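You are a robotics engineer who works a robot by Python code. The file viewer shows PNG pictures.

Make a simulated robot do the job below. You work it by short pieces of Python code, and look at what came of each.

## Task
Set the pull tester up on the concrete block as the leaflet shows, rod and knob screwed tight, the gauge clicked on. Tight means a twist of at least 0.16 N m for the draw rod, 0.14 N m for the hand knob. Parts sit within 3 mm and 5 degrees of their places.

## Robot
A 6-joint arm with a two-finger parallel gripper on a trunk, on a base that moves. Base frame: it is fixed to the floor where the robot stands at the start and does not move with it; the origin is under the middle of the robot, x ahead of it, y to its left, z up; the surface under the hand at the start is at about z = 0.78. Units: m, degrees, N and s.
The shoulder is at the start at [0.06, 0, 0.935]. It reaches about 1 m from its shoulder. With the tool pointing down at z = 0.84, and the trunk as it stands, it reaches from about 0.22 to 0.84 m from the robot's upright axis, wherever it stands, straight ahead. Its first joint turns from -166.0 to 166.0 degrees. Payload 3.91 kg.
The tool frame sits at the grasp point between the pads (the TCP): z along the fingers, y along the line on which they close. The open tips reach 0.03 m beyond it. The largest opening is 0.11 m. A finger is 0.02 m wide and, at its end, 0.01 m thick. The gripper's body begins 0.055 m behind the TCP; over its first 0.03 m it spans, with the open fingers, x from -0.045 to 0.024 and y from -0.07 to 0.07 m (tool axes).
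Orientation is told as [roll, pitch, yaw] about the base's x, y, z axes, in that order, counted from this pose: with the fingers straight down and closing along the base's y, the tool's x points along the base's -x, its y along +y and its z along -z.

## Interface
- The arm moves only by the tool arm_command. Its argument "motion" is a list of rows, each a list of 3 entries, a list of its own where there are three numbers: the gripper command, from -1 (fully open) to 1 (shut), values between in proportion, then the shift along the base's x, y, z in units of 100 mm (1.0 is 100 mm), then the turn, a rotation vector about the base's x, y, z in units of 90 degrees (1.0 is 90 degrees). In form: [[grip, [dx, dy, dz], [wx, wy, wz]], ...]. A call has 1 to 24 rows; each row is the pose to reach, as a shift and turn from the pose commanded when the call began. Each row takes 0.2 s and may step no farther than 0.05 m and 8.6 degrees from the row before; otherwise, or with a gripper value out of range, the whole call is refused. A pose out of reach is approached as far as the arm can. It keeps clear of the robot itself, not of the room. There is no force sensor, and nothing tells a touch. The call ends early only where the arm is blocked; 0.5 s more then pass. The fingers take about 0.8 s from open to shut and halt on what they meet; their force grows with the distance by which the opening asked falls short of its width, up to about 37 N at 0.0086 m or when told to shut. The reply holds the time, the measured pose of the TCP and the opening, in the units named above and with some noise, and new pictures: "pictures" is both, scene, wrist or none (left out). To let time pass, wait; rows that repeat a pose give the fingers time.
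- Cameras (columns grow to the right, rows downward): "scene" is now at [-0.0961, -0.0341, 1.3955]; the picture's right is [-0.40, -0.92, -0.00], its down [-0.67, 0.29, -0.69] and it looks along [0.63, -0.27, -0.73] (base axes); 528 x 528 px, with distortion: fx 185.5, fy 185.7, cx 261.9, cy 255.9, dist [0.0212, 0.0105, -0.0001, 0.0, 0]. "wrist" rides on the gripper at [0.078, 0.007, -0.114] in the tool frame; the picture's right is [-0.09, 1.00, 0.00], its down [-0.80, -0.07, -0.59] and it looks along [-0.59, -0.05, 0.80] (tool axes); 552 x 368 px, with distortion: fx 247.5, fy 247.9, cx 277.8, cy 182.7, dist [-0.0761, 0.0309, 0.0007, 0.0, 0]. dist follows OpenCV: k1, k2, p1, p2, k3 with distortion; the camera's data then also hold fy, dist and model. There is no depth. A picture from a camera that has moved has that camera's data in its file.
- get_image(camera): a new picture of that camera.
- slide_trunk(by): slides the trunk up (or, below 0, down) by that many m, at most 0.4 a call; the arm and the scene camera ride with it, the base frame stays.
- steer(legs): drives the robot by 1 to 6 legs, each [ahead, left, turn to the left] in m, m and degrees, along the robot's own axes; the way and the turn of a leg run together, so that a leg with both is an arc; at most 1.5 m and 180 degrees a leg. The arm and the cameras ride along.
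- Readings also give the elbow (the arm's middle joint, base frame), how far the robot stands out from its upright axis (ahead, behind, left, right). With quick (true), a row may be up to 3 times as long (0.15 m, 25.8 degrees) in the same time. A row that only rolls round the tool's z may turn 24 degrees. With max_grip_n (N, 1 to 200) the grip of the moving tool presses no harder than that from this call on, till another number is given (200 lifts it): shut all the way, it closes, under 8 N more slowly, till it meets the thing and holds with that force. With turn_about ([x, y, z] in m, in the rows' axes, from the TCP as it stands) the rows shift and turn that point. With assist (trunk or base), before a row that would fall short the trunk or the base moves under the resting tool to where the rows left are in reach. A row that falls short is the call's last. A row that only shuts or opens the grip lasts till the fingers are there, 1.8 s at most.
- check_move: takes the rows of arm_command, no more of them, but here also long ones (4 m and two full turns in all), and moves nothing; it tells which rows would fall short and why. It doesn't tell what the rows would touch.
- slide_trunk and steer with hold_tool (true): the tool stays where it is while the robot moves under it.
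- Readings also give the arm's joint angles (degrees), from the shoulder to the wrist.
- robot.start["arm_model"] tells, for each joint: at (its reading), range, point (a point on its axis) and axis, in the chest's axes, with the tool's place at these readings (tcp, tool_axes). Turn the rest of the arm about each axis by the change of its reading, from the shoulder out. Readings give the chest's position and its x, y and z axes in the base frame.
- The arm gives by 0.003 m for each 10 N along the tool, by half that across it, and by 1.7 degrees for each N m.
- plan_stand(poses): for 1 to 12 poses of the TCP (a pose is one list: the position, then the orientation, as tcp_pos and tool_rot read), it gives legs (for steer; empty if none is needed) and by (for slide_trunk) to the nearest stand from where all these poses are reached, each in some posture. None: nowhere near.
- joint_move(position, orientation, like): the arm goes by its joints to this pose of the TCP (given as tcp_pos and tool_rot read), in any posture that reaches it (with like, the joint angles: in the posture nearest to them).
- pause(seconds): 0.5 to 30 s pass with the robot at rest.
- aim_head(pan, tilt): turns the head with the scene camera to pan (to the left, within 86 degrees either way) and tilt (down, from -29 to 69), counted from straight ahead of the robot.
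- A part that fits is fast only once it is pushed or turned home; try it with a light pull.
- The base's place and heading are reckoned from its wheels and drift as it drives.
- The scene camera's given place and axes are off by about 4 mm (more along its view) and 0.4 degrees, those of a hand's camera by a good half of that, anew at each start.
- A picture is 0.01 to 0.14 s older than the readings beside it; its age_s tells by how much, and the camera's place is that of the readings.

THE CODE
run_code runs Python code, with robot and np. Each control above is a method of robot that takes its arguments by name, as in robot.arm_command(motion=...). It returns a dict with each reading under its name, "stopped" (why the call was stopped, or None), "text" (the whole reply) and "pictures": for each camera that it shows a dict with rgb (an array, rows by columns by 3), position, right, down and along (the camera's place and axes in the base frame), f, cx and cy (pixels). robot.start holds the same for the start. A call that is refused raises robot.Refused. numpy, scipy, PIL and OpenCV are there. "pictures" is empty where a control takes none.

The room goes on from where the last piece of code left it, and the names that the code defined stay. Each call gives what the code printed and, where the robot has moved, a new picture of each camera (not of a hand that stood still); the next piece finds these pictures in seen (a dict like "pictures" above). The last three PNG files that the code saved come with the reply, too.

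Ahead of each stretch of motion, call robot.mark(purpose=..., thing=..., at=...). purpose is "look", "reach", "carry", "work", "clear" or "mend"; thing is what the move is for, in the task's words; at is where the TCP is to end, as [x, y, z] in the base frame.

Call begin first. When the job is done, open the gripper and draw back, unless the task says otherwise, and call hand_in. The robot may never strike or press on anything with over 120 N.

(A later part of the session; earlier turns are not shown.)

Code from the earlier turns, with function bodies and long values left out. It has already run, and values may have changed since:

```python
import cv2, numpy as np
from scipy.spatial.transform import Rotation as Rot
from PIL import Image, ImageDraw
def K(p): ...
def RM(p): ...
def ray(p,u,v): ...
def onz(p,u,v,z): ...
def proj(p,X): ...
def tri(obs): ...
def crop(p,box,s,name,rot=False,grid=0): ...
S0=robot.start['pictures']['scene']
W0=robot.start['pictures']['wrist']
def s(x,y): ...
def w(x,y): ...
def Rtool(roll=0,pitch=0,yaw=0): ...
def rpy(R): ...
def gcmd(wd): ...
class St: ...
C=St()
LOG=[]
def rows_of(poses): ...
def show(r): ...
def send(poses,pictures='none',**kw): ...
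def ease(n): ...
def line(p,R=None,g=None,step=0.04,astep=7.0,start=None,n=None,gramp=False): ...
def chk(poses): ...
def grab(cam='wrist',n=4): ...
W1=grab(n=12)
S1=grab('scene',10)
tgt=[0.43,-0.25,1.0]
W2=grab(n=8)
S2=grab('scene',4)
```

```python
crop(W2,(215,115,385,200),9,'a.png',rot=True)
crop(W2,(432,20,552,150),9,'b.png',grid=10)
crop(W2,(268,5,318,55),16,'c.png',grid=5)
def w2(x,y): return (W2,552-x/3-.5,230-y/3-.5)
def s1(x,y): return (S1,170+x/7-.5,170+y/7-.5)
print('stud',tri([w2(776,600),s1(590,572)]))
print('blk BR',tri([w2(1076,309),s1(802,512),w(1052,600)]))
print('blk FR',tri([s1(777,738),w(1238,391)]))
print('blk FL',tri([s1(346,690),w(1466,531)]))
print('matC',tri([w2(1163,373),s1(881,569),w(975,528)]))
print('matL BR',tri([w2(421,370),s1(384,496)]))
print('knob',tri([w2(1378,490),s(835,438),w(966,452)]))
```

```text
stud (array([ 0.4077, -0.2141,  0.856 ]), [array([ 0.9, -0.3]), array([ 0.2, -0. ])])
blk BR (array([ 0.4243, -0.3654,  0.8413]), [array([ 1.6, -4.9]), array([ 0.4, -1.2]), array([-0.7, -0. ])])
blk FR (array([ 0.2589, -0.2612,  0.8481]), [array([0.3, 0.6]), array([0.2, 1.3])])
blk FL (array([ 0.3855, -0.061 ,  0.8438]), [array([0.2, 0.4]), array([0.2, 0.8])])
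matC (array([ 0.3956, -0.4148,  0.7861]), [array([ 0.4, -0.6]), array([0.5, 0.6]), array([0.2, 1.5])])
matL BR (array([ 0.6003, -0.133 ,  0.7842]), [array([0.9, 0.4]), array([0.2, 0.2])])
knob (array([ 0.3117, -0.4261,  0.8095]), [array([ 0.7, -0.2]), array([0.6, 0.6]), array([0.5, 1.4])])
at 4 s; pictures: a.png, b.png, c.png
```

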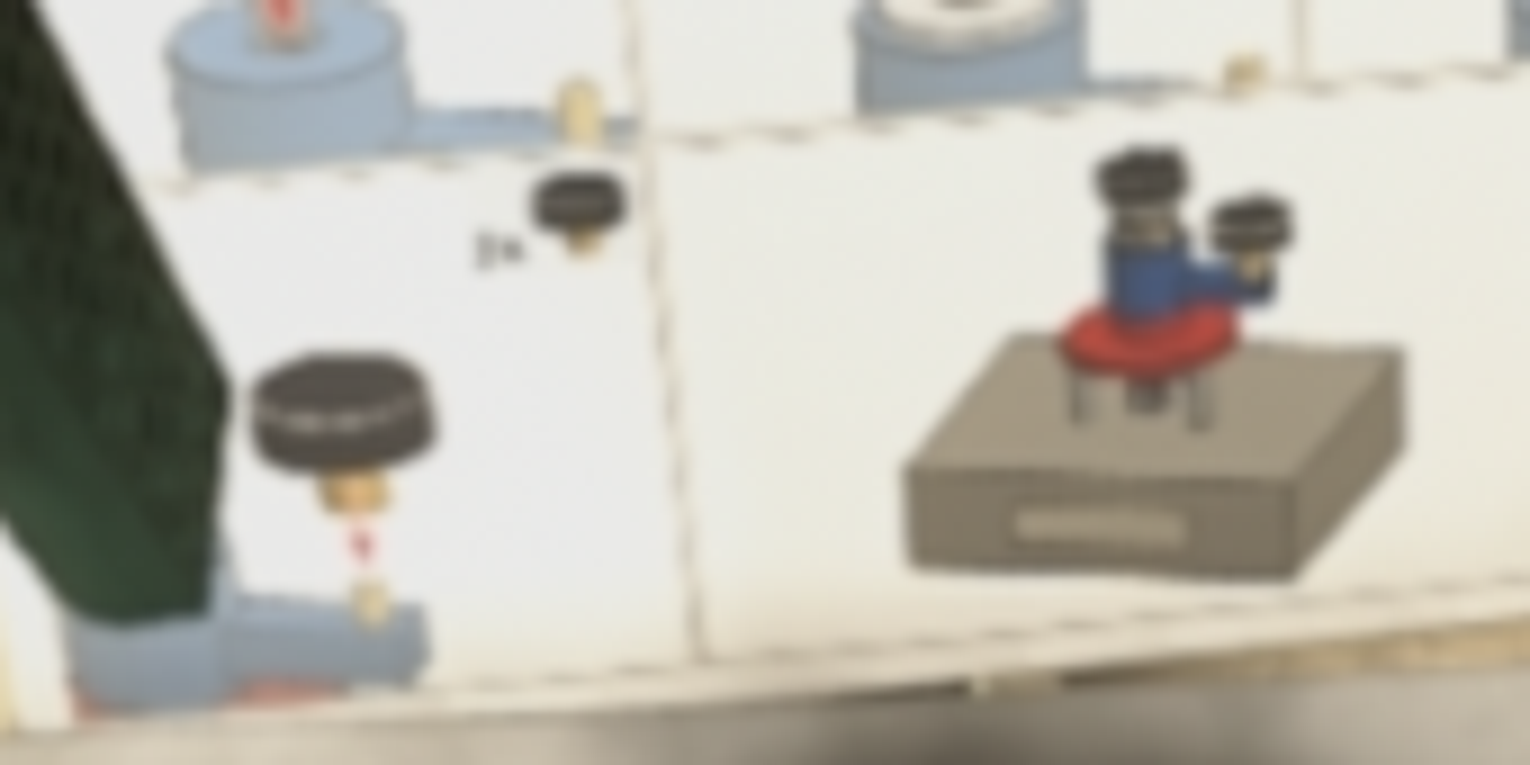

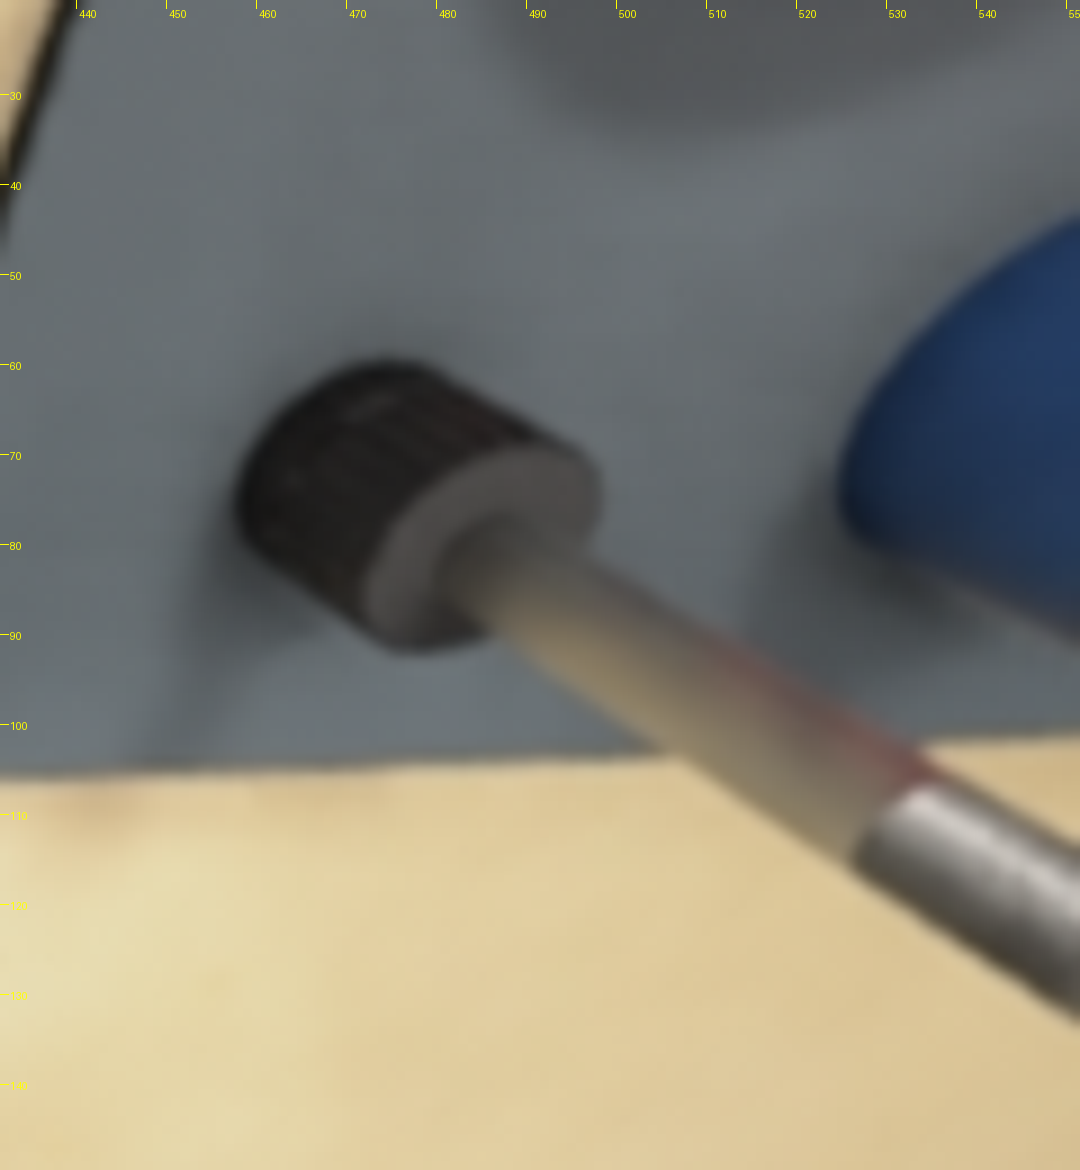

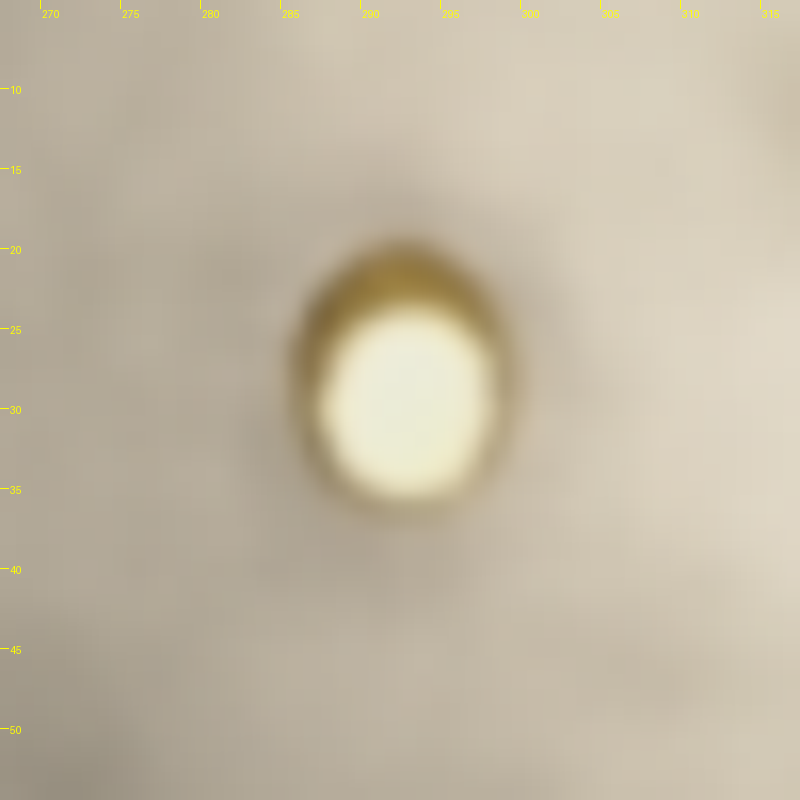

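```python
rs=[robot.get_image(camera='wrist') for i in range(8)]
print(rs[0].keys())
for r in rs:
    p=r['pictures']['wrist']; R=Rtool(*r['tool_rot'])
    print(r['tcp_pos'],r['tool_rot'],r['joint angles'],p['position'],p['along'],R.T@(p['position']-np.array(r['tcp_pos'])), r['chest position'])
print(onz(W2,485.3,80.3,0.81),onz(W2,470.5,72.2,0.784))
print(tri([(W2,485.3,80.3),s1(268,502)]))
print(tri([s1(233,372),w(1431,783)]))
```

```text
dict_keys(['stopped', 'text', 'taken', 'pictures'])
Traceback (most recent call last):
  File "code9", line 5, in <module>
    p=r['pictures']['wrist']; R=Rtool(*r['tool_rot'])
                                       ~^^^^^^^^^^^^
KeyError: 'tool_rot'
at 4 s; pictures: none, as the robot has not moved
```

```python
print(rs[0]['text'], rs[0]['taken'])
for r in rs:
    p=r['pictures']['wrist']; print(p['position'],p['along'],p['right'],p['age_s'])
r=LOG[-1]; print(r['text'])
R=Rtool(*r['tool_rot']); print(R.T@(W2['position']-np.array(r['tcp_pos'])), R.T@RM(W2))
R=Rtool(*robot.start['tool_rot']); print(R.T@(W0['position']-np.array(robot.start['tcp_pos'])), R.T@RM(W0))
print(onz(W2,485.3,80.3,0.81),onz(W2,470.5,72.2,0.784))
print(tri([(W2,485.3,80.3),s1(268,502)]))
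print(tri([s1(233,372),w(1431,783)]))
```

```text
taken 
[ 0.355  -0.1963  1.1021] [ 0.5776 -0.4013 -0.7108] [0.5769 0.8168 0.0076] 0.091
[ 0.355  -0.1963  1.1021] [ 0.5776 -0.4013 -0.7108] [0.5769 0.8168 0.0076] 0.091
[ 0.355  -0.1963  1.1021] [ 0.5776 -0.4013 -0.7108] [0.5769 0.8168 0.0076] 0.091
[ 0.355  -0.1963  1.1021] [ 0.5776 -0.4013 -0.7108] [0.5769 0.8168 0.0076] 0.091
[ 0.355  -0.1963  1.1021] [ 0.5776 -0.4013 -0.7108] [0.5769 0.8168 0.0076] 0.091
[ 0.355  -0.1963  1.1021] [ 0.5776 -0.4013 -0.7108] [0.5769 0.8168 0.0076] 0.091
[ 0.355  -0.1963  1.1021] [ 0.5776 -0.4013 -0.7108] [0.5769 0.8168 0.0076] 0.091
[ 0.355  -0.1963  1.1021] [ 0.5776 -0.4013 -0.7108] [0.5769 0.8168 0.0076] 0.091
time_s: 4.0
tcp_pos: [0.4312, -0.249, 0.9993]
tool_rot: [-0.2, -8.3, -30.2]
grip_width: 0.1102
joint angles: [25.0, 17.8, 0.0, 90.1, -1.1, 64.0, 5.6]
elbow: [0.1358, -0.0352, 1.3608]
joints allow a turn about the tool's z of: [160.0, -170.0]
trunk travel left (down, up): [-0.35, 0.19]
robot x, y, heading: [-0.0016, -0.001, 0.1]
stands out: [0.484, 0.28, 0.28, 0.315]
chest position: [0.0015, -0.0005, 0.9348]
chest axes: [[1.0, 0.0, -0.0005], [0.0, 1.0, 0.0006], [0.0005, -0.0006, 1.0]]
head pan, tilt: [-23.3, 46.7]
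[ 0.0766  0.0068 -0.1151] [[-0.0879 -0.8017 -0.5911]
 [ 0.9961 -0.0698 -0.0535]
 [ 0.0017 -0.5935  0.8047]]
[ 0.0776  0.0077 -0.115 ] [[-0.0875 -0.8025 -0.5902]
 [ 0.9962 -0.0673 -0.0561]
 [ 0.0052 -0.5928  0.8053]]
[ 0.5964 -0.0528  0.81  ] [ 0.5945 -0.0555  0.784 ]
(array([ 0.5924, -0.0553,  0.8144]), [array([-0.2, -0.2]), array([-0. , -0.1])])
(array([ 0.5851, -0.0565,  0.9202]), [array([0.2, 0.8]), array([0.4, 1.4])])
at 4 s; pictures: none, as the robot has not moved
```

```python
print(np.abs(rs[0]['pictures']['wrist']['rgb'].astype(float)-rs[1]['pictures']['wrist']['rgb']).mean())
for p in (S0,S1,S2): print(p['position'],p['along'],p['right'])
r=LOG[0]; R=Rtool(*r['tool_rot']); print(R.T@(W1['position']-np.array(r['tcp_pos'])), R.T@RM(W1))
P=line([0.592,-0.056,0.975],Rtool(0,0,55),g=gcmd(0.05),gramp=True)
print(len(P)); chk(P)
```

```text
2.5785893851081707
[-0.0961 -0.0341  1.3955] [ 0.6297 -0.2701 -0.7283] [-0.3957 -0.9184 -0.0015]
[-0.096  -0.0327  1.3956] [ 0.6297 -0.2709 -0.7281] [-0.3957 -0.9184 -0.0006]
[-0.0952 -0.0327  1.3956] [ 0.6292 -0.2708 -0.7285] [-0.3957 -0.9184 -0.0003]
[ 0.0771  0.0063 -0.1136] [[-0.0874 -0.801  -0.5921]
 [ 0.9961 -0.0714 -0.0506]
 [-0.0017 -0.5943  0.8043]]
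13
every row is in reach
at 4 s; pictures: scene, wrist
```

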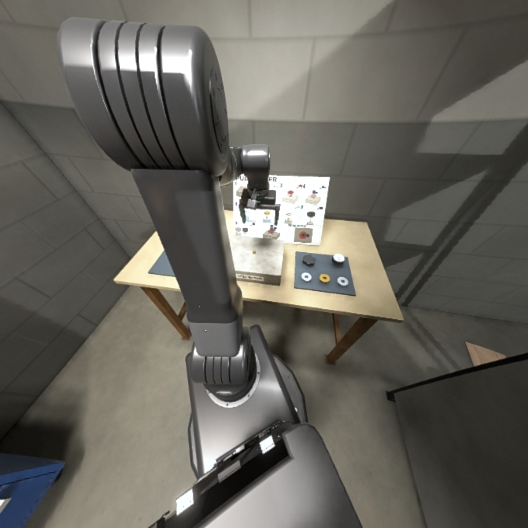

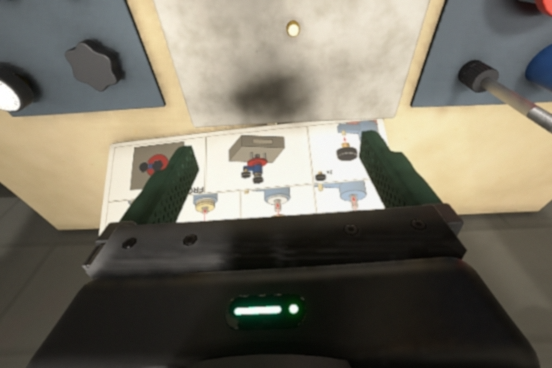

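```python
robot.mark(purpose='reach',thing='draw rod',at=[0.592,-0.056,0.905])
r=send(P)
def snap(n=6):
    p=grab(n=n); p['cmd']=(C.p.copy(),C.R.copy()); r=LOG[-1]; p['read']=(np.array(r['tcp_pos']),Rtool(*r['tool_rot'])); p['w']=r['grip_width']; p['q']=r['joint angles']; return p
W0['cmd']=(np.array(robot.start['tcp_pos']),Rtool(*robot.start['tool_rot'])); W0['read']=W0['cmd']
W1['cmd']=(np.array([0.36,-0.355,1.105]),Rtool(0,-45,-27)); W1['read']=(np.array(LOG[0]['tcp_pos']),Rtool(*LOG[0]['tool_rot']))
W2['cmd']=(np.array([0.43,-0.25,1.0]),Rtool(0,-8,-30)); W2['read']=(np.array(LOG[1]['tcp_pos']),Rtool(*LOG[1]['tool_rot']))
W3=snap(); S3=grab('scene',4)
crop(W3,(100,0,500,230),4,'a.png',grid=20)
```

```text
t 7.5 tcp [0.5908, -0.0549, 0.9768] rot [-0.2, -0.2, 55.1] w 0.0498 err_mm [-1.2  1.1  1.8] q [-1.2, 33.1, 0.0, 71.8, 0.0, 74.9, -53.8] stop None
at 8 s; pictures: scene, wrist, a.png
```

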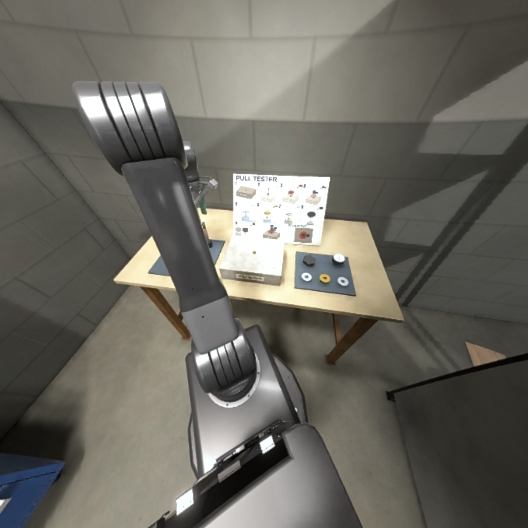

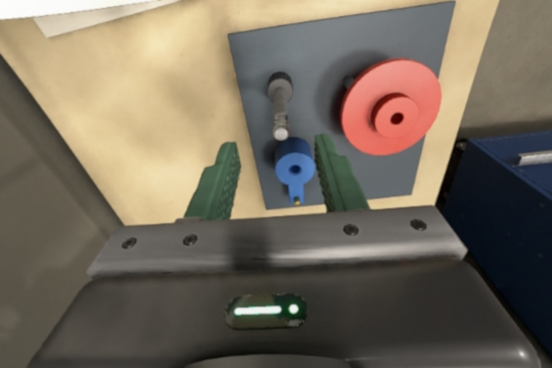

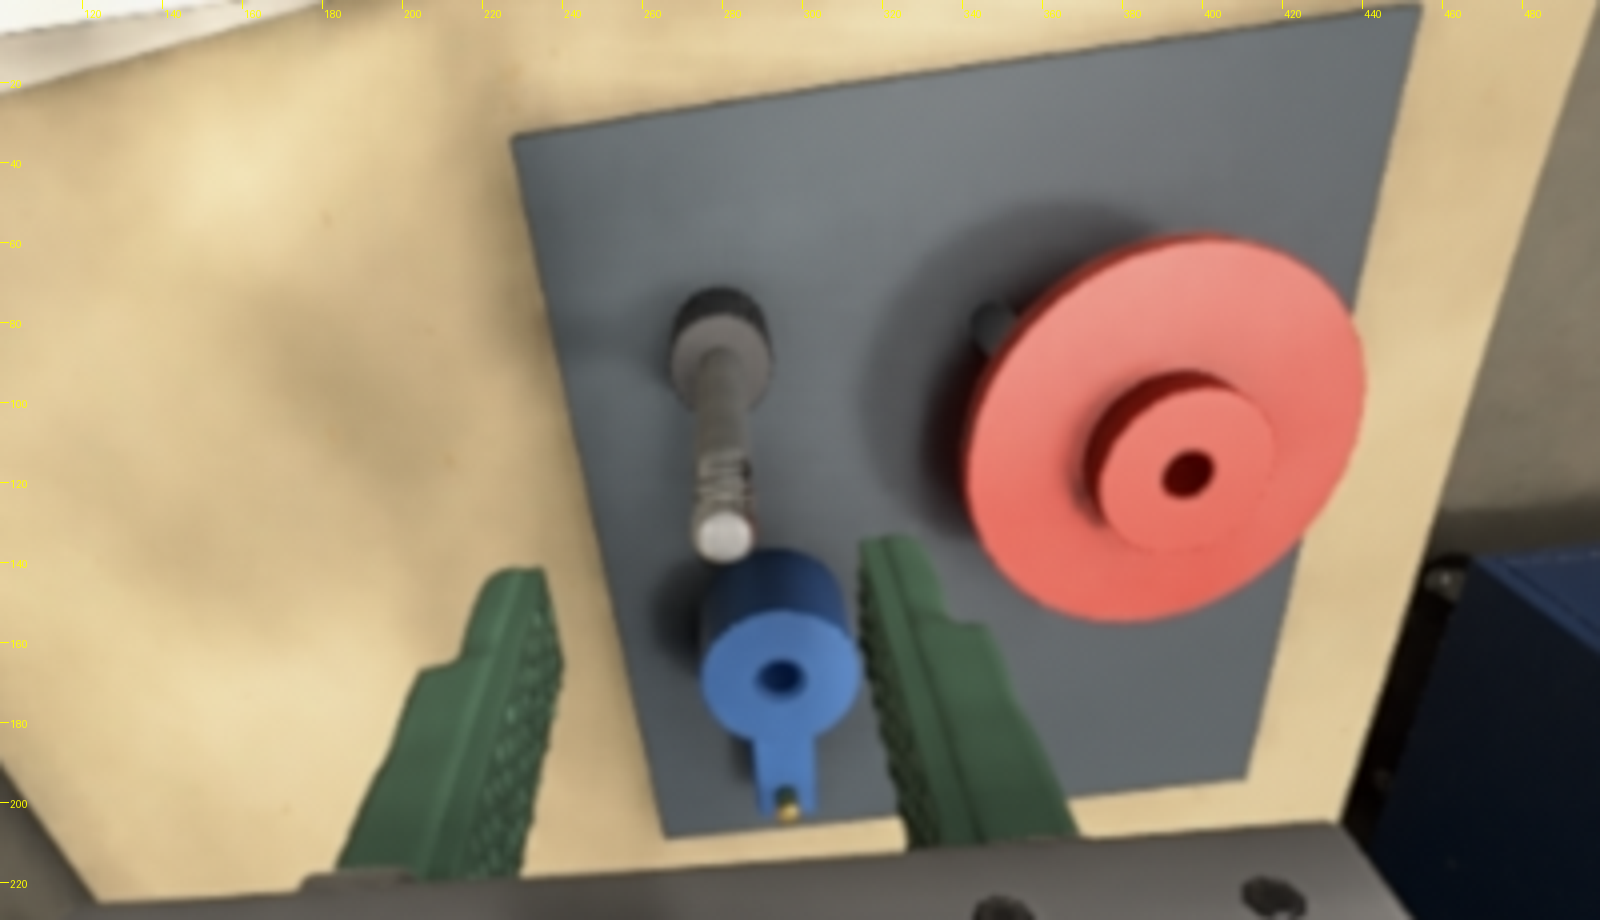

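```python
from scipy.optimize import least_squares
from scipy.ndimage import map_coordinates, gaussian_filter
def samp(img,uv):
    return np.stack([map_coordinates(img[...,c],[uv[...,1],uv[...,0]],order=3,mode='nearest',prefilter=False) for c in range(3)],-1)
def pre(p):
    if 'spl' not in p:
        from scipy.ndimage import spline_filter
        p['spl']=np.stack([spline_filter(np.asarray(p['rgb'],float)[...,c],3,mode='nearest') for c in range(3)],-1)
    return p['spl']
def edges(p,uv,nrm,hw=3.0,thr=4,wt=None):
    t=np.arange(-hw-0.5,hw+0.51,0.1); pts=uv[:,None,:]+t[None,:,None]*nrm[:,None,:]
    v=samp(pre(p),pts); dv=(v[:,10:]-v[:,:-10]); tt=t[5:-5]
    g=np.linalg.norm(dv,axis=-1) if wt is None else dv@np.array(wt,float)
    i=g.argmax(1); ok=(i>0)&(i<len(tt)-1)&(g.max(1)>thr)
    H,Wd=p['rgb'].shape[:2]; e=uv+tt[i][:,None]*nrm
    ok&=(e[:,0]>1)&(e[:,0]<Wd-2)&(e[:,1]>1)&(e[:,1]<H-2)
    return e,ok
def circ(c,r,th): return np.c_[c[0]+r*np.cos(th),c[1]+r*np.sin(th),np.full(len(th),c[2])]
def rays(p,uv):
    q=cv2.undistortPointsIter(np.array(uv,float).reshape(-1,1,2),K(p),np.array(p['dist'],float),None,None,(3,100,1e-9))[:,0]
    d=np.c_[q,np.ones(len(q))]@RM(p).T; return d/np.linalg.norm(d,axis=1)[:,None]
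def onzs(p,uv,z):
    d=rays(p,uv);o=np.array(p['position']); return o+d*((z-o[2])/d[:,2])[:,None]
def fitcirc(p,c,r,arcs=((0,360),),hw=2.5,wt=None,fixr=False,thr=4,it=3):
    # arcs: picture angles (0 right, 90 down) of the rim points to use
    c=np.array(c,float)
    for k in range(it):
        th=np.radians(np.arange(0,360,4.)); uv=proj(p,circ(c,r,th)); uc=proj(p,c)[0]
        tg=proj(p,circ(c,r,th+1e-3))-uv; n=np.c_[tg[:,1],-tg[:,0]]; n/=np.linalg.norm(n,axis=1)[:,None]; n*=np.sign(((uv-uc)*n).sum(1))[:,None]
        an=np.degrees(np.arctan2(*(uv-uc).T[::-1])); m=np.zeros(len(th),bool)
        for a0,a1 in arcs: m|=((an-a0)%360)<=(a1-a0)
        e,ok=edges(p,uv[m],n[m],hw if k==0 else min(hw,1.5),thr,wt); e=e[ok]
        X=onzs(p,e,c[2])
        f=lambda x:(np.hypot(X[:,0]-x[0],X[:,1]-x[1])-(r if fixr else x[2]))*1000
        o=least_squares(f,[c[0],c[1],r],loss='soft_l1',f_scale=0.2); c[:2]=o.x[:2]
        if not fixr: r=o.x[2]
    return dict(c=c,r=r,uv=proj(p,c)[0],e=e,rms=np.sqrt(np.mean(f(o.x)**2)))
def fitline(p,a,b,z,hw=2.5,wt=None):
    A,B=onz(p,*a,z),onz(p,*b,z)
    for k in range(2):
        t=np.linspace(0,1,40)[:,None]; X=A+(B-A)*t; uv=proj(p,X); tg=proj(p,X+(B-A)*1e-3)-uv; n=np.c_[tg[:,1],-tg[:,0]]; n/=np.linalg.norm(n,axis=1)[:,None]
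        e,ok=edges(p,uv,n,hw,4,wt); e=e[ok]; Y=onzs(p,e,z)[:,:2]
        vx,vy,x0,y0=cv2.fitLine((Y*1000).astype(np.float32),cv2.DIST_HUBER,0.3,0.001,0.001).ravel(); d=np.array([vx,vy,0.]); o=np.array([x0/1000,y0/1000,z])
        A=o+d*((A-o)@d);B=o+d*((B-o)@d)
    return dict(o=o,d=d,e=e)
def corner(p,l1,l2):
    t=np.linalg.lstsq(np.c_[l1['d'],-l2['d']],l2['o']-l1['o'],rcond=None)[0]; return proj(p,l1['o']+t[0]*l1['d'])[0]
def overlay(p,box,sc,name,pts=(),curves=(),grid=10):
    im=crop(p,box,sc,name,grid=grid); d=ImageDraw.Draw(im)
    T=lambda q:((q[0]-box[0]+.5)*sc,(q[1]-box[1]+.5)*sc)
    for cu in curves: d.line([T(q) for q in cu],fill=(0,255,255),width=1)
    for P_ in pts:
        for q in np.atleast_2d(P_):
            x,y=T(q); d.ellipse([x-1.5,y-1.5,x+1.5,y+1.5],fill=(0,255,0))
    im.save(name)
TH=np.radians(np.arange(0,361,5.))
def w3(x,y): return (W3,100+x/4-.5,y/4-.5)
print('rodtop',tri([w3(724,537),s1(233,372),w(1431,783)]))
print('coupl top',tri([w3(721,362),(W2,485.3,80.3)]))
print('red hole',tri([w3(1188,474),s(357,409),w(1522,651)]))
print('blue hole',tri([w3(781,677),s(350,351),w(1438,726)]))
print('matL BR',tri([w3(511,137),w2(421,370)]))
print('matL FR',tri([w3(1421,5),w(1473,492),s(431,520)]))
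print('matL FL',tri([w3(1247,778),w(1654,606),s(193,491)]))
F={}
F['rodtop']=fitcirc(W3,onz(*w3(724,537),0.92),0.0047,arcs=((0,360),),wt=(-1,-1,-1))
F['coupl']=fitcirc(W3,onz(*w3(721,362),0.812),0.013,arcs=((130,410),))
F['couplb']=fitcirc(W3,onz(*w3(721,332),0.784),0.013,arcs=((190,350),))
F['redhole']=fitcirc(W3,onz(*w3(1188,474),0.853),0.0066)
F['redboss']=fitcirc(W3,onz(*w3(1188,471),0.853),0.022,arcs=((140,310),),hw=3,wt=(-1,-1,-1))
F['red']=fitcirc(W3,onz(*w3(1170,440),0.843),0.05,arcs=((-60,150),),hw=8)
F['blue']=fitcirc(W3,onz(*w3(781,677),0.827),0.0225,arcs=((120,330),),hw=3)
F['bluehole']=fitcirc(W3,onz(*w3(781,677),0.827),0.0066)
for k,f in F.items(): print(k,f['c'],round(f['r'],5),f['uv'],round(f['rms'],2))
overlay(W3,(255,50,450,215),7,'a.png',pts=[f['e'] for f in F.values()],curves=[proj(W3,circ(f['c'],f['r'],TH)) for f in F.values()])
```

```text
rodtop (array([ 0.5905, -0.0537,  0.9177]), [array([-0.1, -4. ]), array([-0.6,  0.7]), array([-0. ,  1.8])])
coupl top (array([ 0.5904, -0.0554,  0.817 ]), [array([-0.7, -0.4]), array([ 0.8, -0.6])])
red hole (array([0.5095, 0.0314, 0.8532]), [array([-0.7, -2.1]), array([-0.2,  0.6]), array([0.5, 1.4])])
blue hole (array([0.6345, 0.028 , 0.8286]), [array([-0.1, -1.8]), array([-0.2,  0.8]), array([0.3, 1.8])])
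matL BR (array([ 0.602 , -0.1321,  0.7796]), [array([-0.9, -0.5]), array([ 0.6, -0.6])])
matL FR (array([ 0.3982, -0.0051,  0.7809]), [array([-1.3, -2.6]), array([0.9, 1.6]), array([-0.1,  0.9])])
matL FL (array([0.5356, 0.2123, 0.7828]), [array([-0.4, -1.5]), array([0.5, 0.8]), array([-0.3,  0.2])])
rodtop [ 0.5919 -0.0517  0.92  ] 0.00498 [280.7041 134.0179] 0.12
coupl [ 0.5917 -0.053   0.812 ] 0.01342 [279.5584  90.759 ] 0.16
couplb [ 0.5915 -0.0533  0.784 ] 0.01427 [279.5067  83.6979] 0.11
redhole [0.51   0.0343 0.853 ] 0.00632 [396.4864 118.2157] 0.09
redboss [0.5103 0.0334 0.853 ] 0.02141 [395.8088 117.7535] 0.18
red [0.5108 0.0307 0.843 ] 0.05086 [390.5561 112.4569] 0.3
blue [0.6374 0.0321 0.827 ] 0.02524 [294.7739 169.6229] 0.19
bluehole [0.6367 0.0308 0.827 ] 0.00627 [294.5489 168.6818] 0.43
at 8 s; pictures: a.png
```

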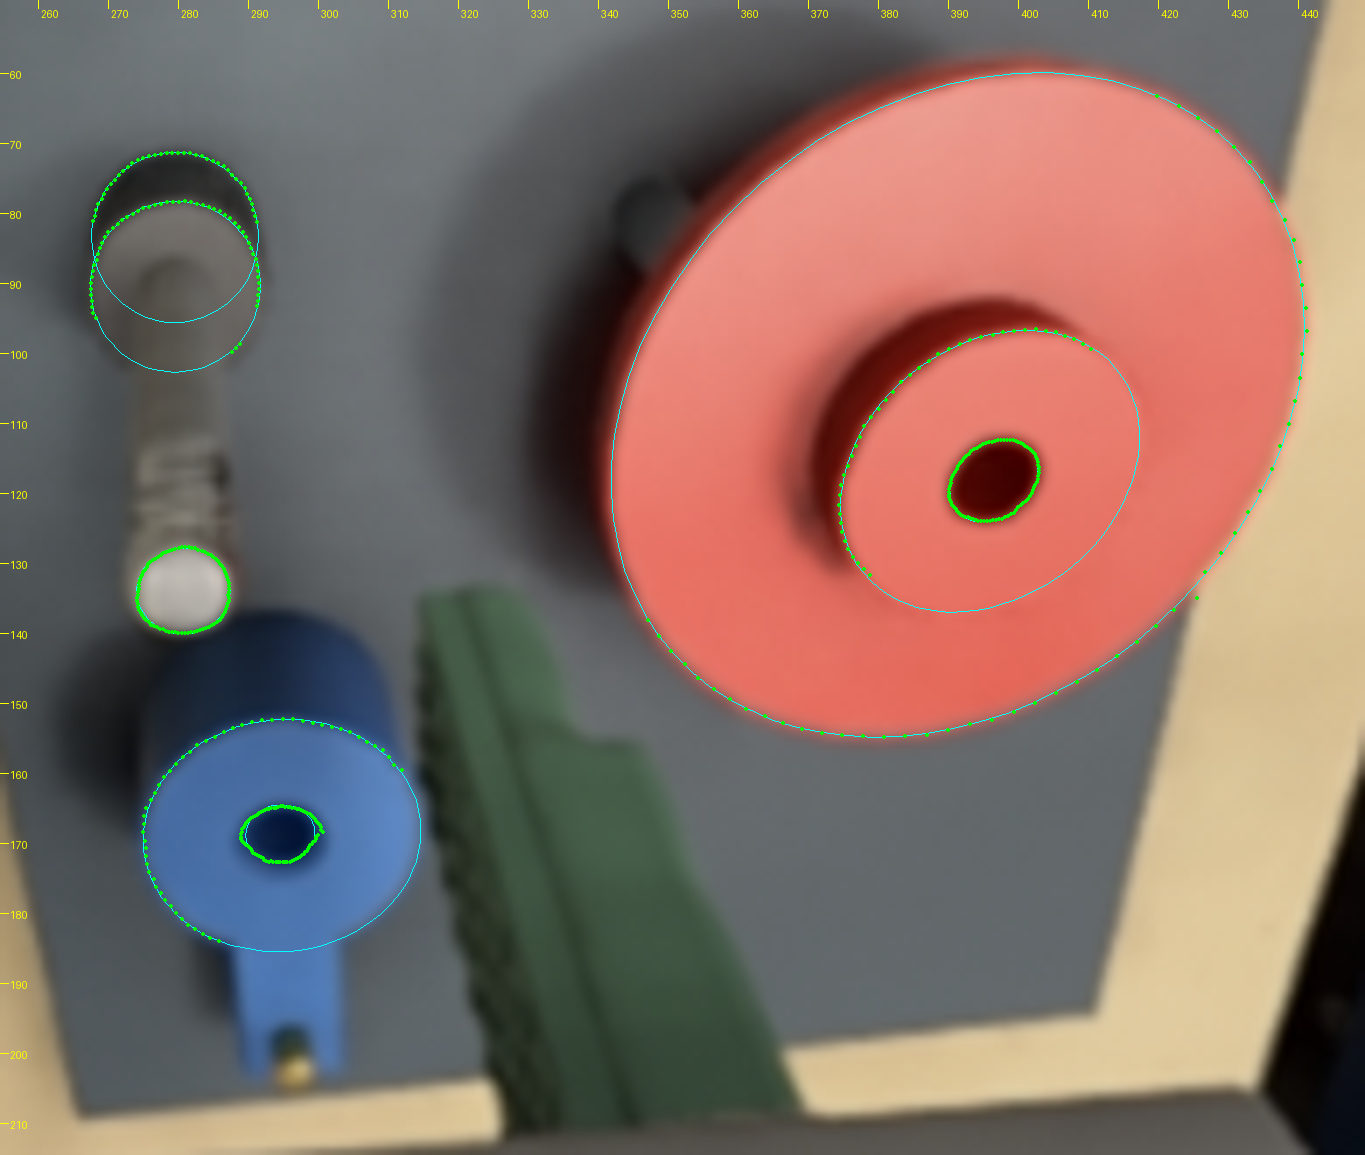

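```python
def pre(p):
    if 'spl2' not in p:
        from scipy.ndimage import spline_filter
        lin=(np.asarray(p['rgb'],float)/255)**2.2*255
        p['spl2']=np.stack([spline_filter(lin[...,c],3,mode='nearest') for c in range(3)],-1)
    return p['spl2']
# nominal hand-eye from the camera data and the commanded poses
for p in (W0,W1,W2,W3):
    pp,R=p['cmd']; print(R.T@(p['position']-pp), Rot.from_matrix(R.T@RM(p)@ (W0['cmd'][1].T@RM(W0)).T).as_rotvec(degrees=True))
crop(W0,(225,35,395,185),8,'a.png',grid=10)
crop(W3,(190,120,370,200),8,'b.png',grid=10)
crop(W2,(0,0,200,130),7,'c.png',grid=10)
```

```text
[ 0.0776  0.0077 -0.115 ] [-0.  0. -0.]
[ 0.0788  0.0078 -0.115 ] [ 0.0542 -0.138   0.1365]
[ 0.0767  0.009  -0.1139] [ 0.0275 -0.3687  0.2224]
[ 0.0771  0.0081 -0.1151] [-0.0526 -0.1793  0.0212]
at 8 s; pictures: a.png, b.png, c.png
```

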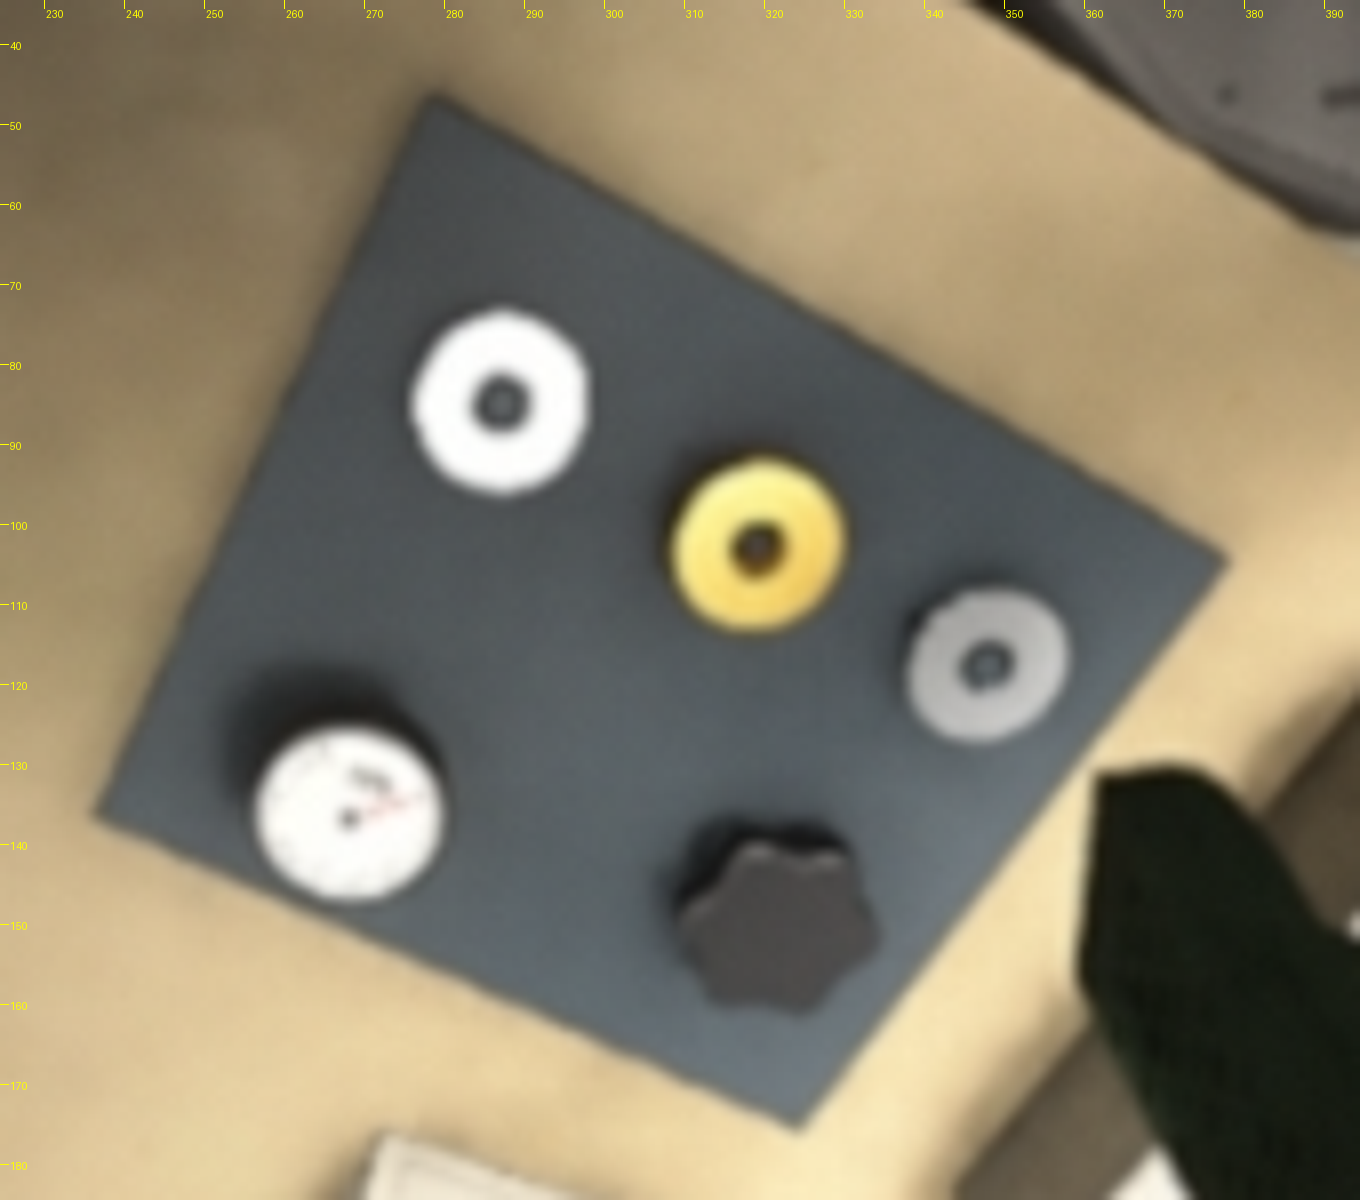

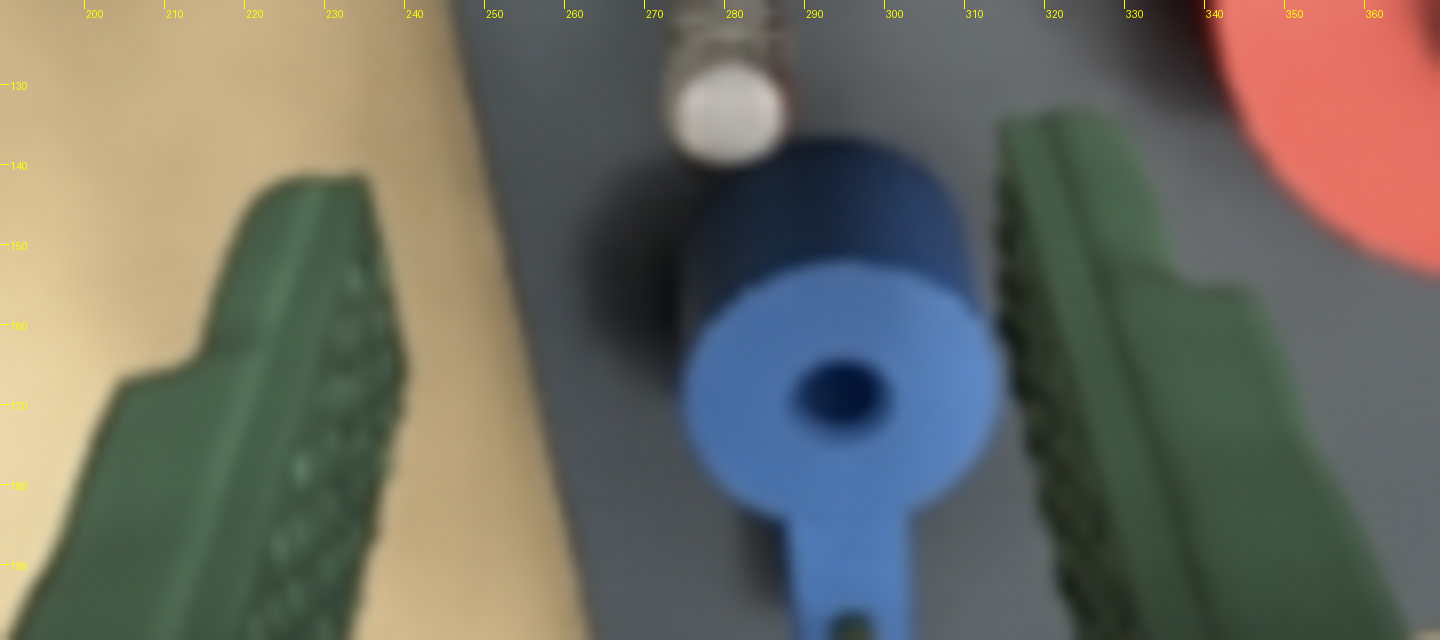

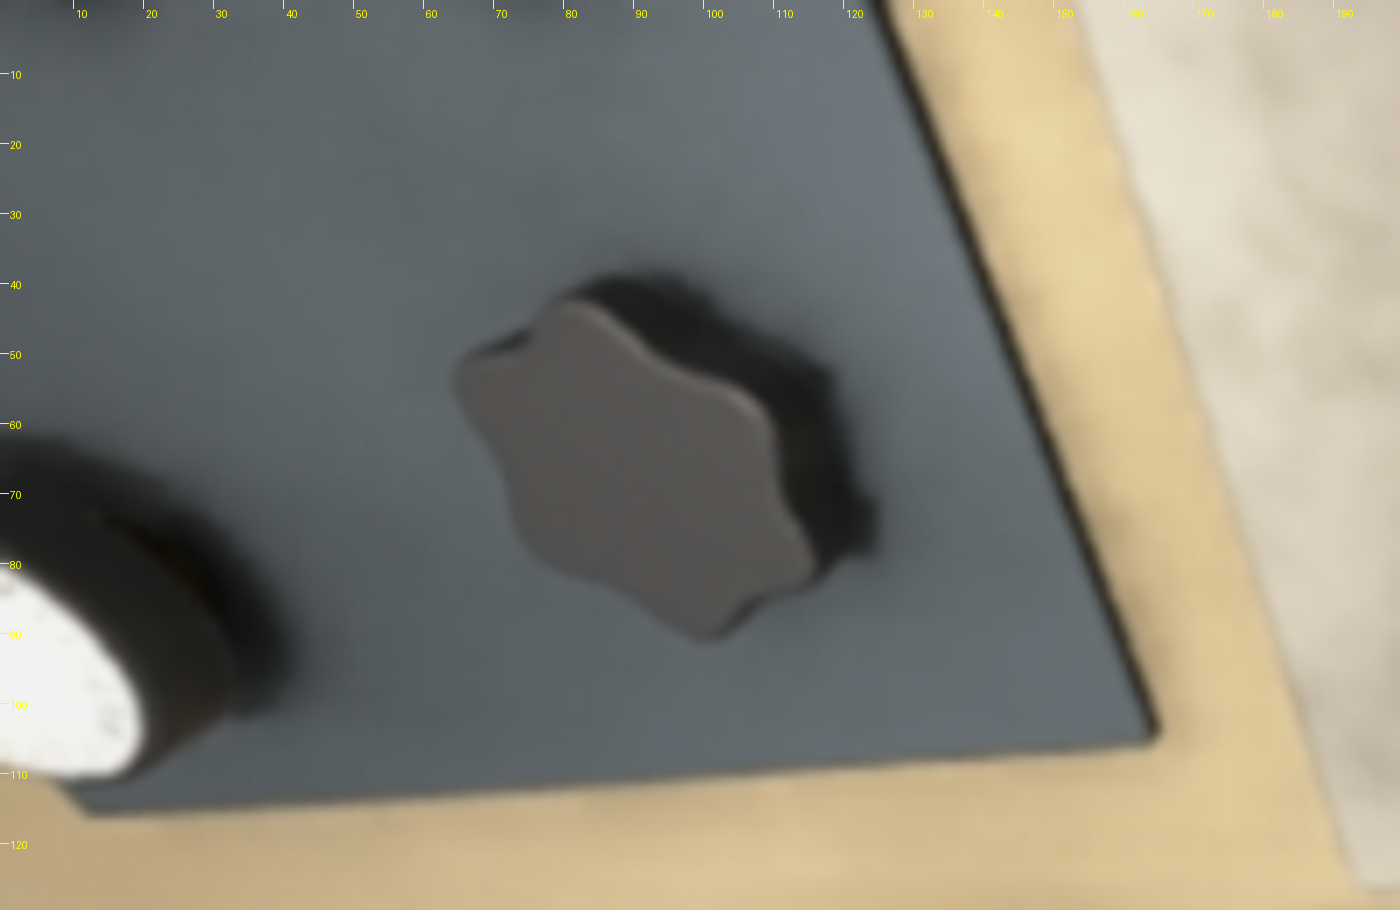

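```python
HEp=np.array([0.0777,0.0073,-0.1144])
HER=Rot.from_matrix([p['read'][1].T@RM(p) for p in (W0,W1,W2,W3)]).mean().as_matrix()
print(HER)
def toolpose(p):
    Rc=RM(p)@HER.T; u_,_,vt=np.linalg.svd(Rc); Rc=u_@vt; pc=p['position']-Rc@HEp
    return (pc+p['read'][0])/2, Rot.from_matrix([Rc,p['read'][1]]).mean().as_matrix()
def mk(p,pos,R):
    q=dict(p); q['position']=pos; q['right'],q['down'],q['along']=R.T; return q
def camfrom(p,tp,tR,he):
    return mk(p,tp+tR@(HEp+he[:3]),tR@Rot.from_rotvec(he[3:]).as_matrix()@HER)
VIEWS={'W0':W0,'W2':W2,'W3':W3}
OBS=[]
def ob(v,name,u,vv,sg=0.5): OBS.append((v,name,u,vv,sg))
def cr(p,a0,a1,b0,b1,z): return corner(p,fitline(p,a0,a1,z),fitline(p,b0,b1,z))
ob('W0','mA',278.4,45.8,.7);ob('W0','mB',378.2,104.6,.7);ob('W0','mC',324.5,176,.7);ob('W0','mD',236,136.6,.7)
ob('W2','mC',163.6,105.7,.7);ob('W2','mD',12.2,116,.7)
for n,(x,y) in dict(mA=(1299,878),mB=(870,823),mC=(880,570),mD=(1243,609),wR=(1209,778),br=(1081,753),wL=(954,746),gauge=(1183,616),knob=(973,627),stud=(590,572),rodtop=(233,372),LBR=(384,496),bFR=(777,738),bFL=(346,690)).items(): ob('S',n,*s1(x,y)[1:],0.7)
for n,(x,y) in dict(red=(357,409),blue=(350,351),LFR=(431,520),LFL=(193,491),LBL=(298,343)).items(): ob('S',n,*s(x,y)[1:],0.9)
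for n,uv in dict(wR=(287.2,84.8),br=(319.3,102.8),wL=(347.9,117.6),gauge=(268.1,136.4),knob=(321.8,150.6)).items(): ob('W0',n,*uv)
for n,(x,y) in dict(red=(1522,651),blue=(1438,726),rodtop=(1431,785),LFL=(1654,606),LFR=(1473,493),bFR=(1238,391),bFL=(1466,531),bBR=(1052,600)).items(): ob('W0',n,*w(x,y)[1:],0.9)
ob('W2','knob',90.8,66.6,0.8); ob('W2','bBR',*w2(1076,309)[1:],1.0); ob('W2','LBR',*w2(421,370)[1:],0.8)
f=fitcirc(W2,onz(W2,293,29.7,0.854),0.0045,wt=(0,0,-1)); print(f['uv'],f['r']); ob('W2','stud',*f['uv'],0.4)
f=fitcirc(W2,onz(W2,485.3,80.3,0.813),0.0135,arcs=((130,330),),wt=(-1,-1,-1),thr=1); print(f['uv'],f['r']); ob('W2','coupl',*f['uv'],0.6)
ob('W3','rodtop',280.6,134.0,0.4);ob('W3','coupl',279.5,90.7,0.4);ob('W3','red',396.5,118.2,0.4);ob('W3','blue',294.7,169.4,0.4)
ob('W3','LBR',227.3,34.2,.7);ob('W3','LFR',454.8,1.0,.8);ob('W3','LFL',411.2,194.4,.7);ob('W3','LBL',265.4,209.0,.7)
FING=[(0.0498,-1,1,234.8,141.7),(0.0498,-1,-1,240.3,166),(0.0498,1,1,314.4,134.6),(0.1102,1,1,361.6,131.2),(0.1102,1,-1,359.3,156.5),(0.1102,-1,1,191.2,145.8),(0.1102,-1,-1,198.3,169)]
SAMEZ=[['mA','mB','mC','mD','LBR','LFR','LFL','LBL'],['bFR','bFL','bBR'],['wR','wL']]
SAMEXY=[('rodtop','coupl')]
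def BA(verbose=True):
    global HE,PT,CAM,SC,TP
    names=sorted({o[1] for o in OBS}); vs=list(VIEWS); tp={v:toolpose(VIEWS[v]) for v in vs}
    X0=[]
    for n in names:
        ol=[(S1 if o[0]=='S' else VIEWS[o[0]],o[2],o[3]) for o in OBS if o[1]==n]
        X0.append(tri(ol)[0] if len(ol)>1 else onz(*ol[0],0.85))
    x0=np.r_[np.zeros(12+6*len(vs)),0.007,0.03,np.ravel(X0)]; k0=14+6*len(vs)
    def cams(x):
        cs={'S':mk(S1,S1['position']+x[6:9],Rot.from_rotvec(x[9:12]).as_matrix()@RM(S1))}; ts={}
        for i,v in enumerate(vs):
            d=x[12+6*i:18+6*i]; ts[v]=(tp[v][0]+d[:3],Rot.from_rotvec(d[3:]).as_matrix()@tp[v][1]); cs[v]=camfrom(VIEWS[v],*ts[v],x[:6])
        return cs,ts
    byv={v:[o for o in OBS if o[0]==v] for v in vs+['S']}
    def res(x):
        cs,ts=cams(x); P_=dict(zip(names,x[k0:].reshape(-1,3))); out=[]
        for v,ol in byv.items():
            if ol: out+=list(((proj(cs[v],[P_[o[1]] for o in ol])-[o[2:4] for o in ol])/np.array([o[4] for o in ol])[:,None]).ravel())
        ct=camfrom(W0,np.zeros(3),np.eye(3),x[:6])
        out+=list(((proj(ct,[[sx*x[k0-2],sy*wd/2,x[k0-1]] for wd,sy,sx,u,v in FING])-[f[3:] for f in FING])/0.8).ravel())
        out+=[(x[k0-1]-0.03)/0.001]
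        out+=list(x[:3]/0.0025)+list(x[3:6]/np.radians(0.25))+list(x[6:9]/0.005)+list(x[9:12]/np.radians(0.4))
        for i in range(len(vs)): out+=list(x[12+6*i:15+6*i]/0.0005)+list(x[15+6*i:18+6*i]/np.radians(0.1))
        for g in SAMEZ:
            z=np.array([P_[n][2] for n in g]); out+=list((z-z.mean())/0.0003)
        for a_,b_ in SAMEXY: out+=list((P_[a_]-P_[b_])[:2]/0.0002)
        return np.array(out)
    o=least_squares(res,x0,loss='soft_l1',x_scale=0.001); x=o.x
    sd=np.sqrt(np.diag(np.linalg.pinv(o.jac.T@o.jac)))
    HE=x[:6]; CAM,TP=cams(x); PT=dict(zip(names,x[k0:].reshape(-1,3)))
    print('he mm',HE[:3]*1000,'deg',np.degrees(HE[3:]),'sd',sd[:3]*1000,np.degrees(sd[3:6]),'fing',x[k0-2:k0],'cost',o.cost,len(o.fun))
    if verbose:
        for i,n in enumerate(names): print(n,PT[n],np.round(sd[k0+3*i:k0+3*i+3]*1000,1),[(q[0],*np.round(proj(CAM[q[0]],PT[n])[0]-q[2:4],1).tolist()) for q in OBS if q[1]==n])
BA()
```

```text
[[-0.0881 -0.802  -0.5908]
 [ 0.9961 -0.07   -0.0535]
 [ 0.0015 -0.5932  0.805 ]]
[293.0257  29.8073] 0.004407910740351659
[484.1389  80.3867] 0.012845906128329795
he mm [2.0151 0.5818 0.9632] deg [-0.2323 -0.1827  0.0652] sd [0.6853 0.4622 1.1386] [0.1243 0.1909 0.1197] fing [0.0093 0.0297] cost 10.770284465875037 162
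LBL [0.7367 0.0869 0.7843] [2.  2.  1.8] [('S', 0.8, -0.1), ('W3', 0.1, 0.1)]
LBR [ 0.5983 -0.1308  0.7843] [1.1 0.9 1.8] [('S', 0.1, 0.1), ('W2', 0.2, 0.1), ('W3', -0.0, -0.1)]
LFL [0.5347 0.2154 0.7843] [1.5 2.2 1.8] [('S', -0.5, 0.0), ('W0', -0.0, -1.0), ('W3', -0.2, -0.0)]
LFR [ 0.3971 -0.0033  0.7843] [1.2 1.3 1.8] [('S', -0.0, 0.2), ('W0', 0.9, 0.3), ('W3', -0.2, -0.2)]
bBR [ 0.4243 -0.3634  0.8472] [1.6 1.6 2.5] [('W0', -0.3, 1.0), ('W2', -0.0, -0.5)]
bFL [ 0.3841 -0.0596  0.8472] [2.7 2.3 2.5] [('S', 0.1, -0.3), ('W0', 0.2, -0.1)]
bFR [ 0.2582 -0.2586  0.8472] [2.  1.8 2.5] [('S', -0.1, 0.3), ('W0', -0.2, 0.1)]
blue [0.6335 0.0292 0.8308] [1.9 2.5 4.4] [('S', -0.1, 0.3), ('W0', -0.3, 0.4), ('W3', 0.0, 0.0)]
br [ 0.2078 -0.4289  0.8045] [2.1 1.3 5. ] [('S', 0.2, 0.3), ('W0', 0.0, 0.1)]
coupl [ 0.5883 -0.0545  0.8172] [0.9 1.  2.5] [('W2', 0.1, -0.4), ('W3', 0.1, 0.1)]
gauge [ 0.2597 -0.5331  0.8241] [2.9 1.4 5.6] [('S', -0.1, -0.2), ('W0', -0.0, -0.1)]
knob [ 0.3103 -0.4237  0.8095] [1.1 1.1 2. ] [('S', 0.2, 0.1), ('W0', 0.0, 0.0), ('W2', 0.0, 0.0)]
mA [ 0.1049 -0.4985  0.7843] [1.5 1.5 1.8] [('W0', 0.0, 0.1), ('S', 0.1, 0.1)]
mB [ 0.2276 -0.3062  0.7843] [1.7 1.6 1.8] [('W0', 0.0, -0.1), ('S', -0.0, -0.2)]
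mC [ 0.3955 -0.4131  0.7843] [1.3 1.3 1.8] [('W0', -0.3, -0.0), ('W2', 0.2, -0.2), ('S', 0.3, 0.1)]
mD [ 0.2736 -0.6056  0.7843] [1.5 1.7 1.8] [('W0', 0.1, 0.3), ('W2', -0.2, 0.0), ('S', -0.2, -0.0)]
red [0.508  0.0321 0.8558] [0.8 1.8 2.8] [('S', 0.1, 0.1), ('W0', -0.1, 0.0), ('W3', 0.0, 0.0)]
rodtop [ 0.5883 -0.0545  0.924 ] [0.9 1.  2.2] [('S', -0.4, -0.6), ('W0', -0.0, 1.1), ('W3', -0.1, -0.1)]
stud [ 0.407  -0.2119  0.8541] [1.5 0.8 5.9] [('S', -0.1, 0.0), ('W2', -0.0, 0.0)]
wL [ 0.245  -0.37    0.7982] [2.  1.4 3.8] [('S', 0.1, 0.1), ('W0', 0.0, 0.0)]
wR [ 0.1703 -0.488   0.7982] [1.7 1.2 3.8] [('S', -0.0, -0.0), ('W0', -0.0, -0.0)]
at 8 s; pictures: none, as the robot has not moved
```

```python
robot.mark(purpose='reach',thing='draw rod',at=[0.5883,-0.0545,0.906])
P=line([0.5883,-0.0545,0.906],g=gcmd(0.026),n=5,gramp=True)
r=send(P)
W4=snap()
c=camfrom(W4,*toolpose(W4),HE)
overlay(W4,(210,60,350,220),7,'a.png',curves=[proj(c,circ(np.r_[PT['coupl'][:2],z],r_,TH)) for z,r_ in ((0.784,0.014),(0.816,0.013),(0.924,0.006))]+[proj(camfrom(W4,np.zeros(3),np.eye(3),HE),[[0,0,-0.02],[0,0,0.12]])])
```

```text
t 8.9 tcp [0.5893, -0.0534, 0.9066] rot [0.0, 0.1, 55.0] w 0.0258 err_mm [1.  1.1 0.6] q [-1.3, 37.2, 0.0, 77.4, 0.0, 65.4, -53.7] stop None
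at 9 s; pictures: scene, wrist, a.png
```

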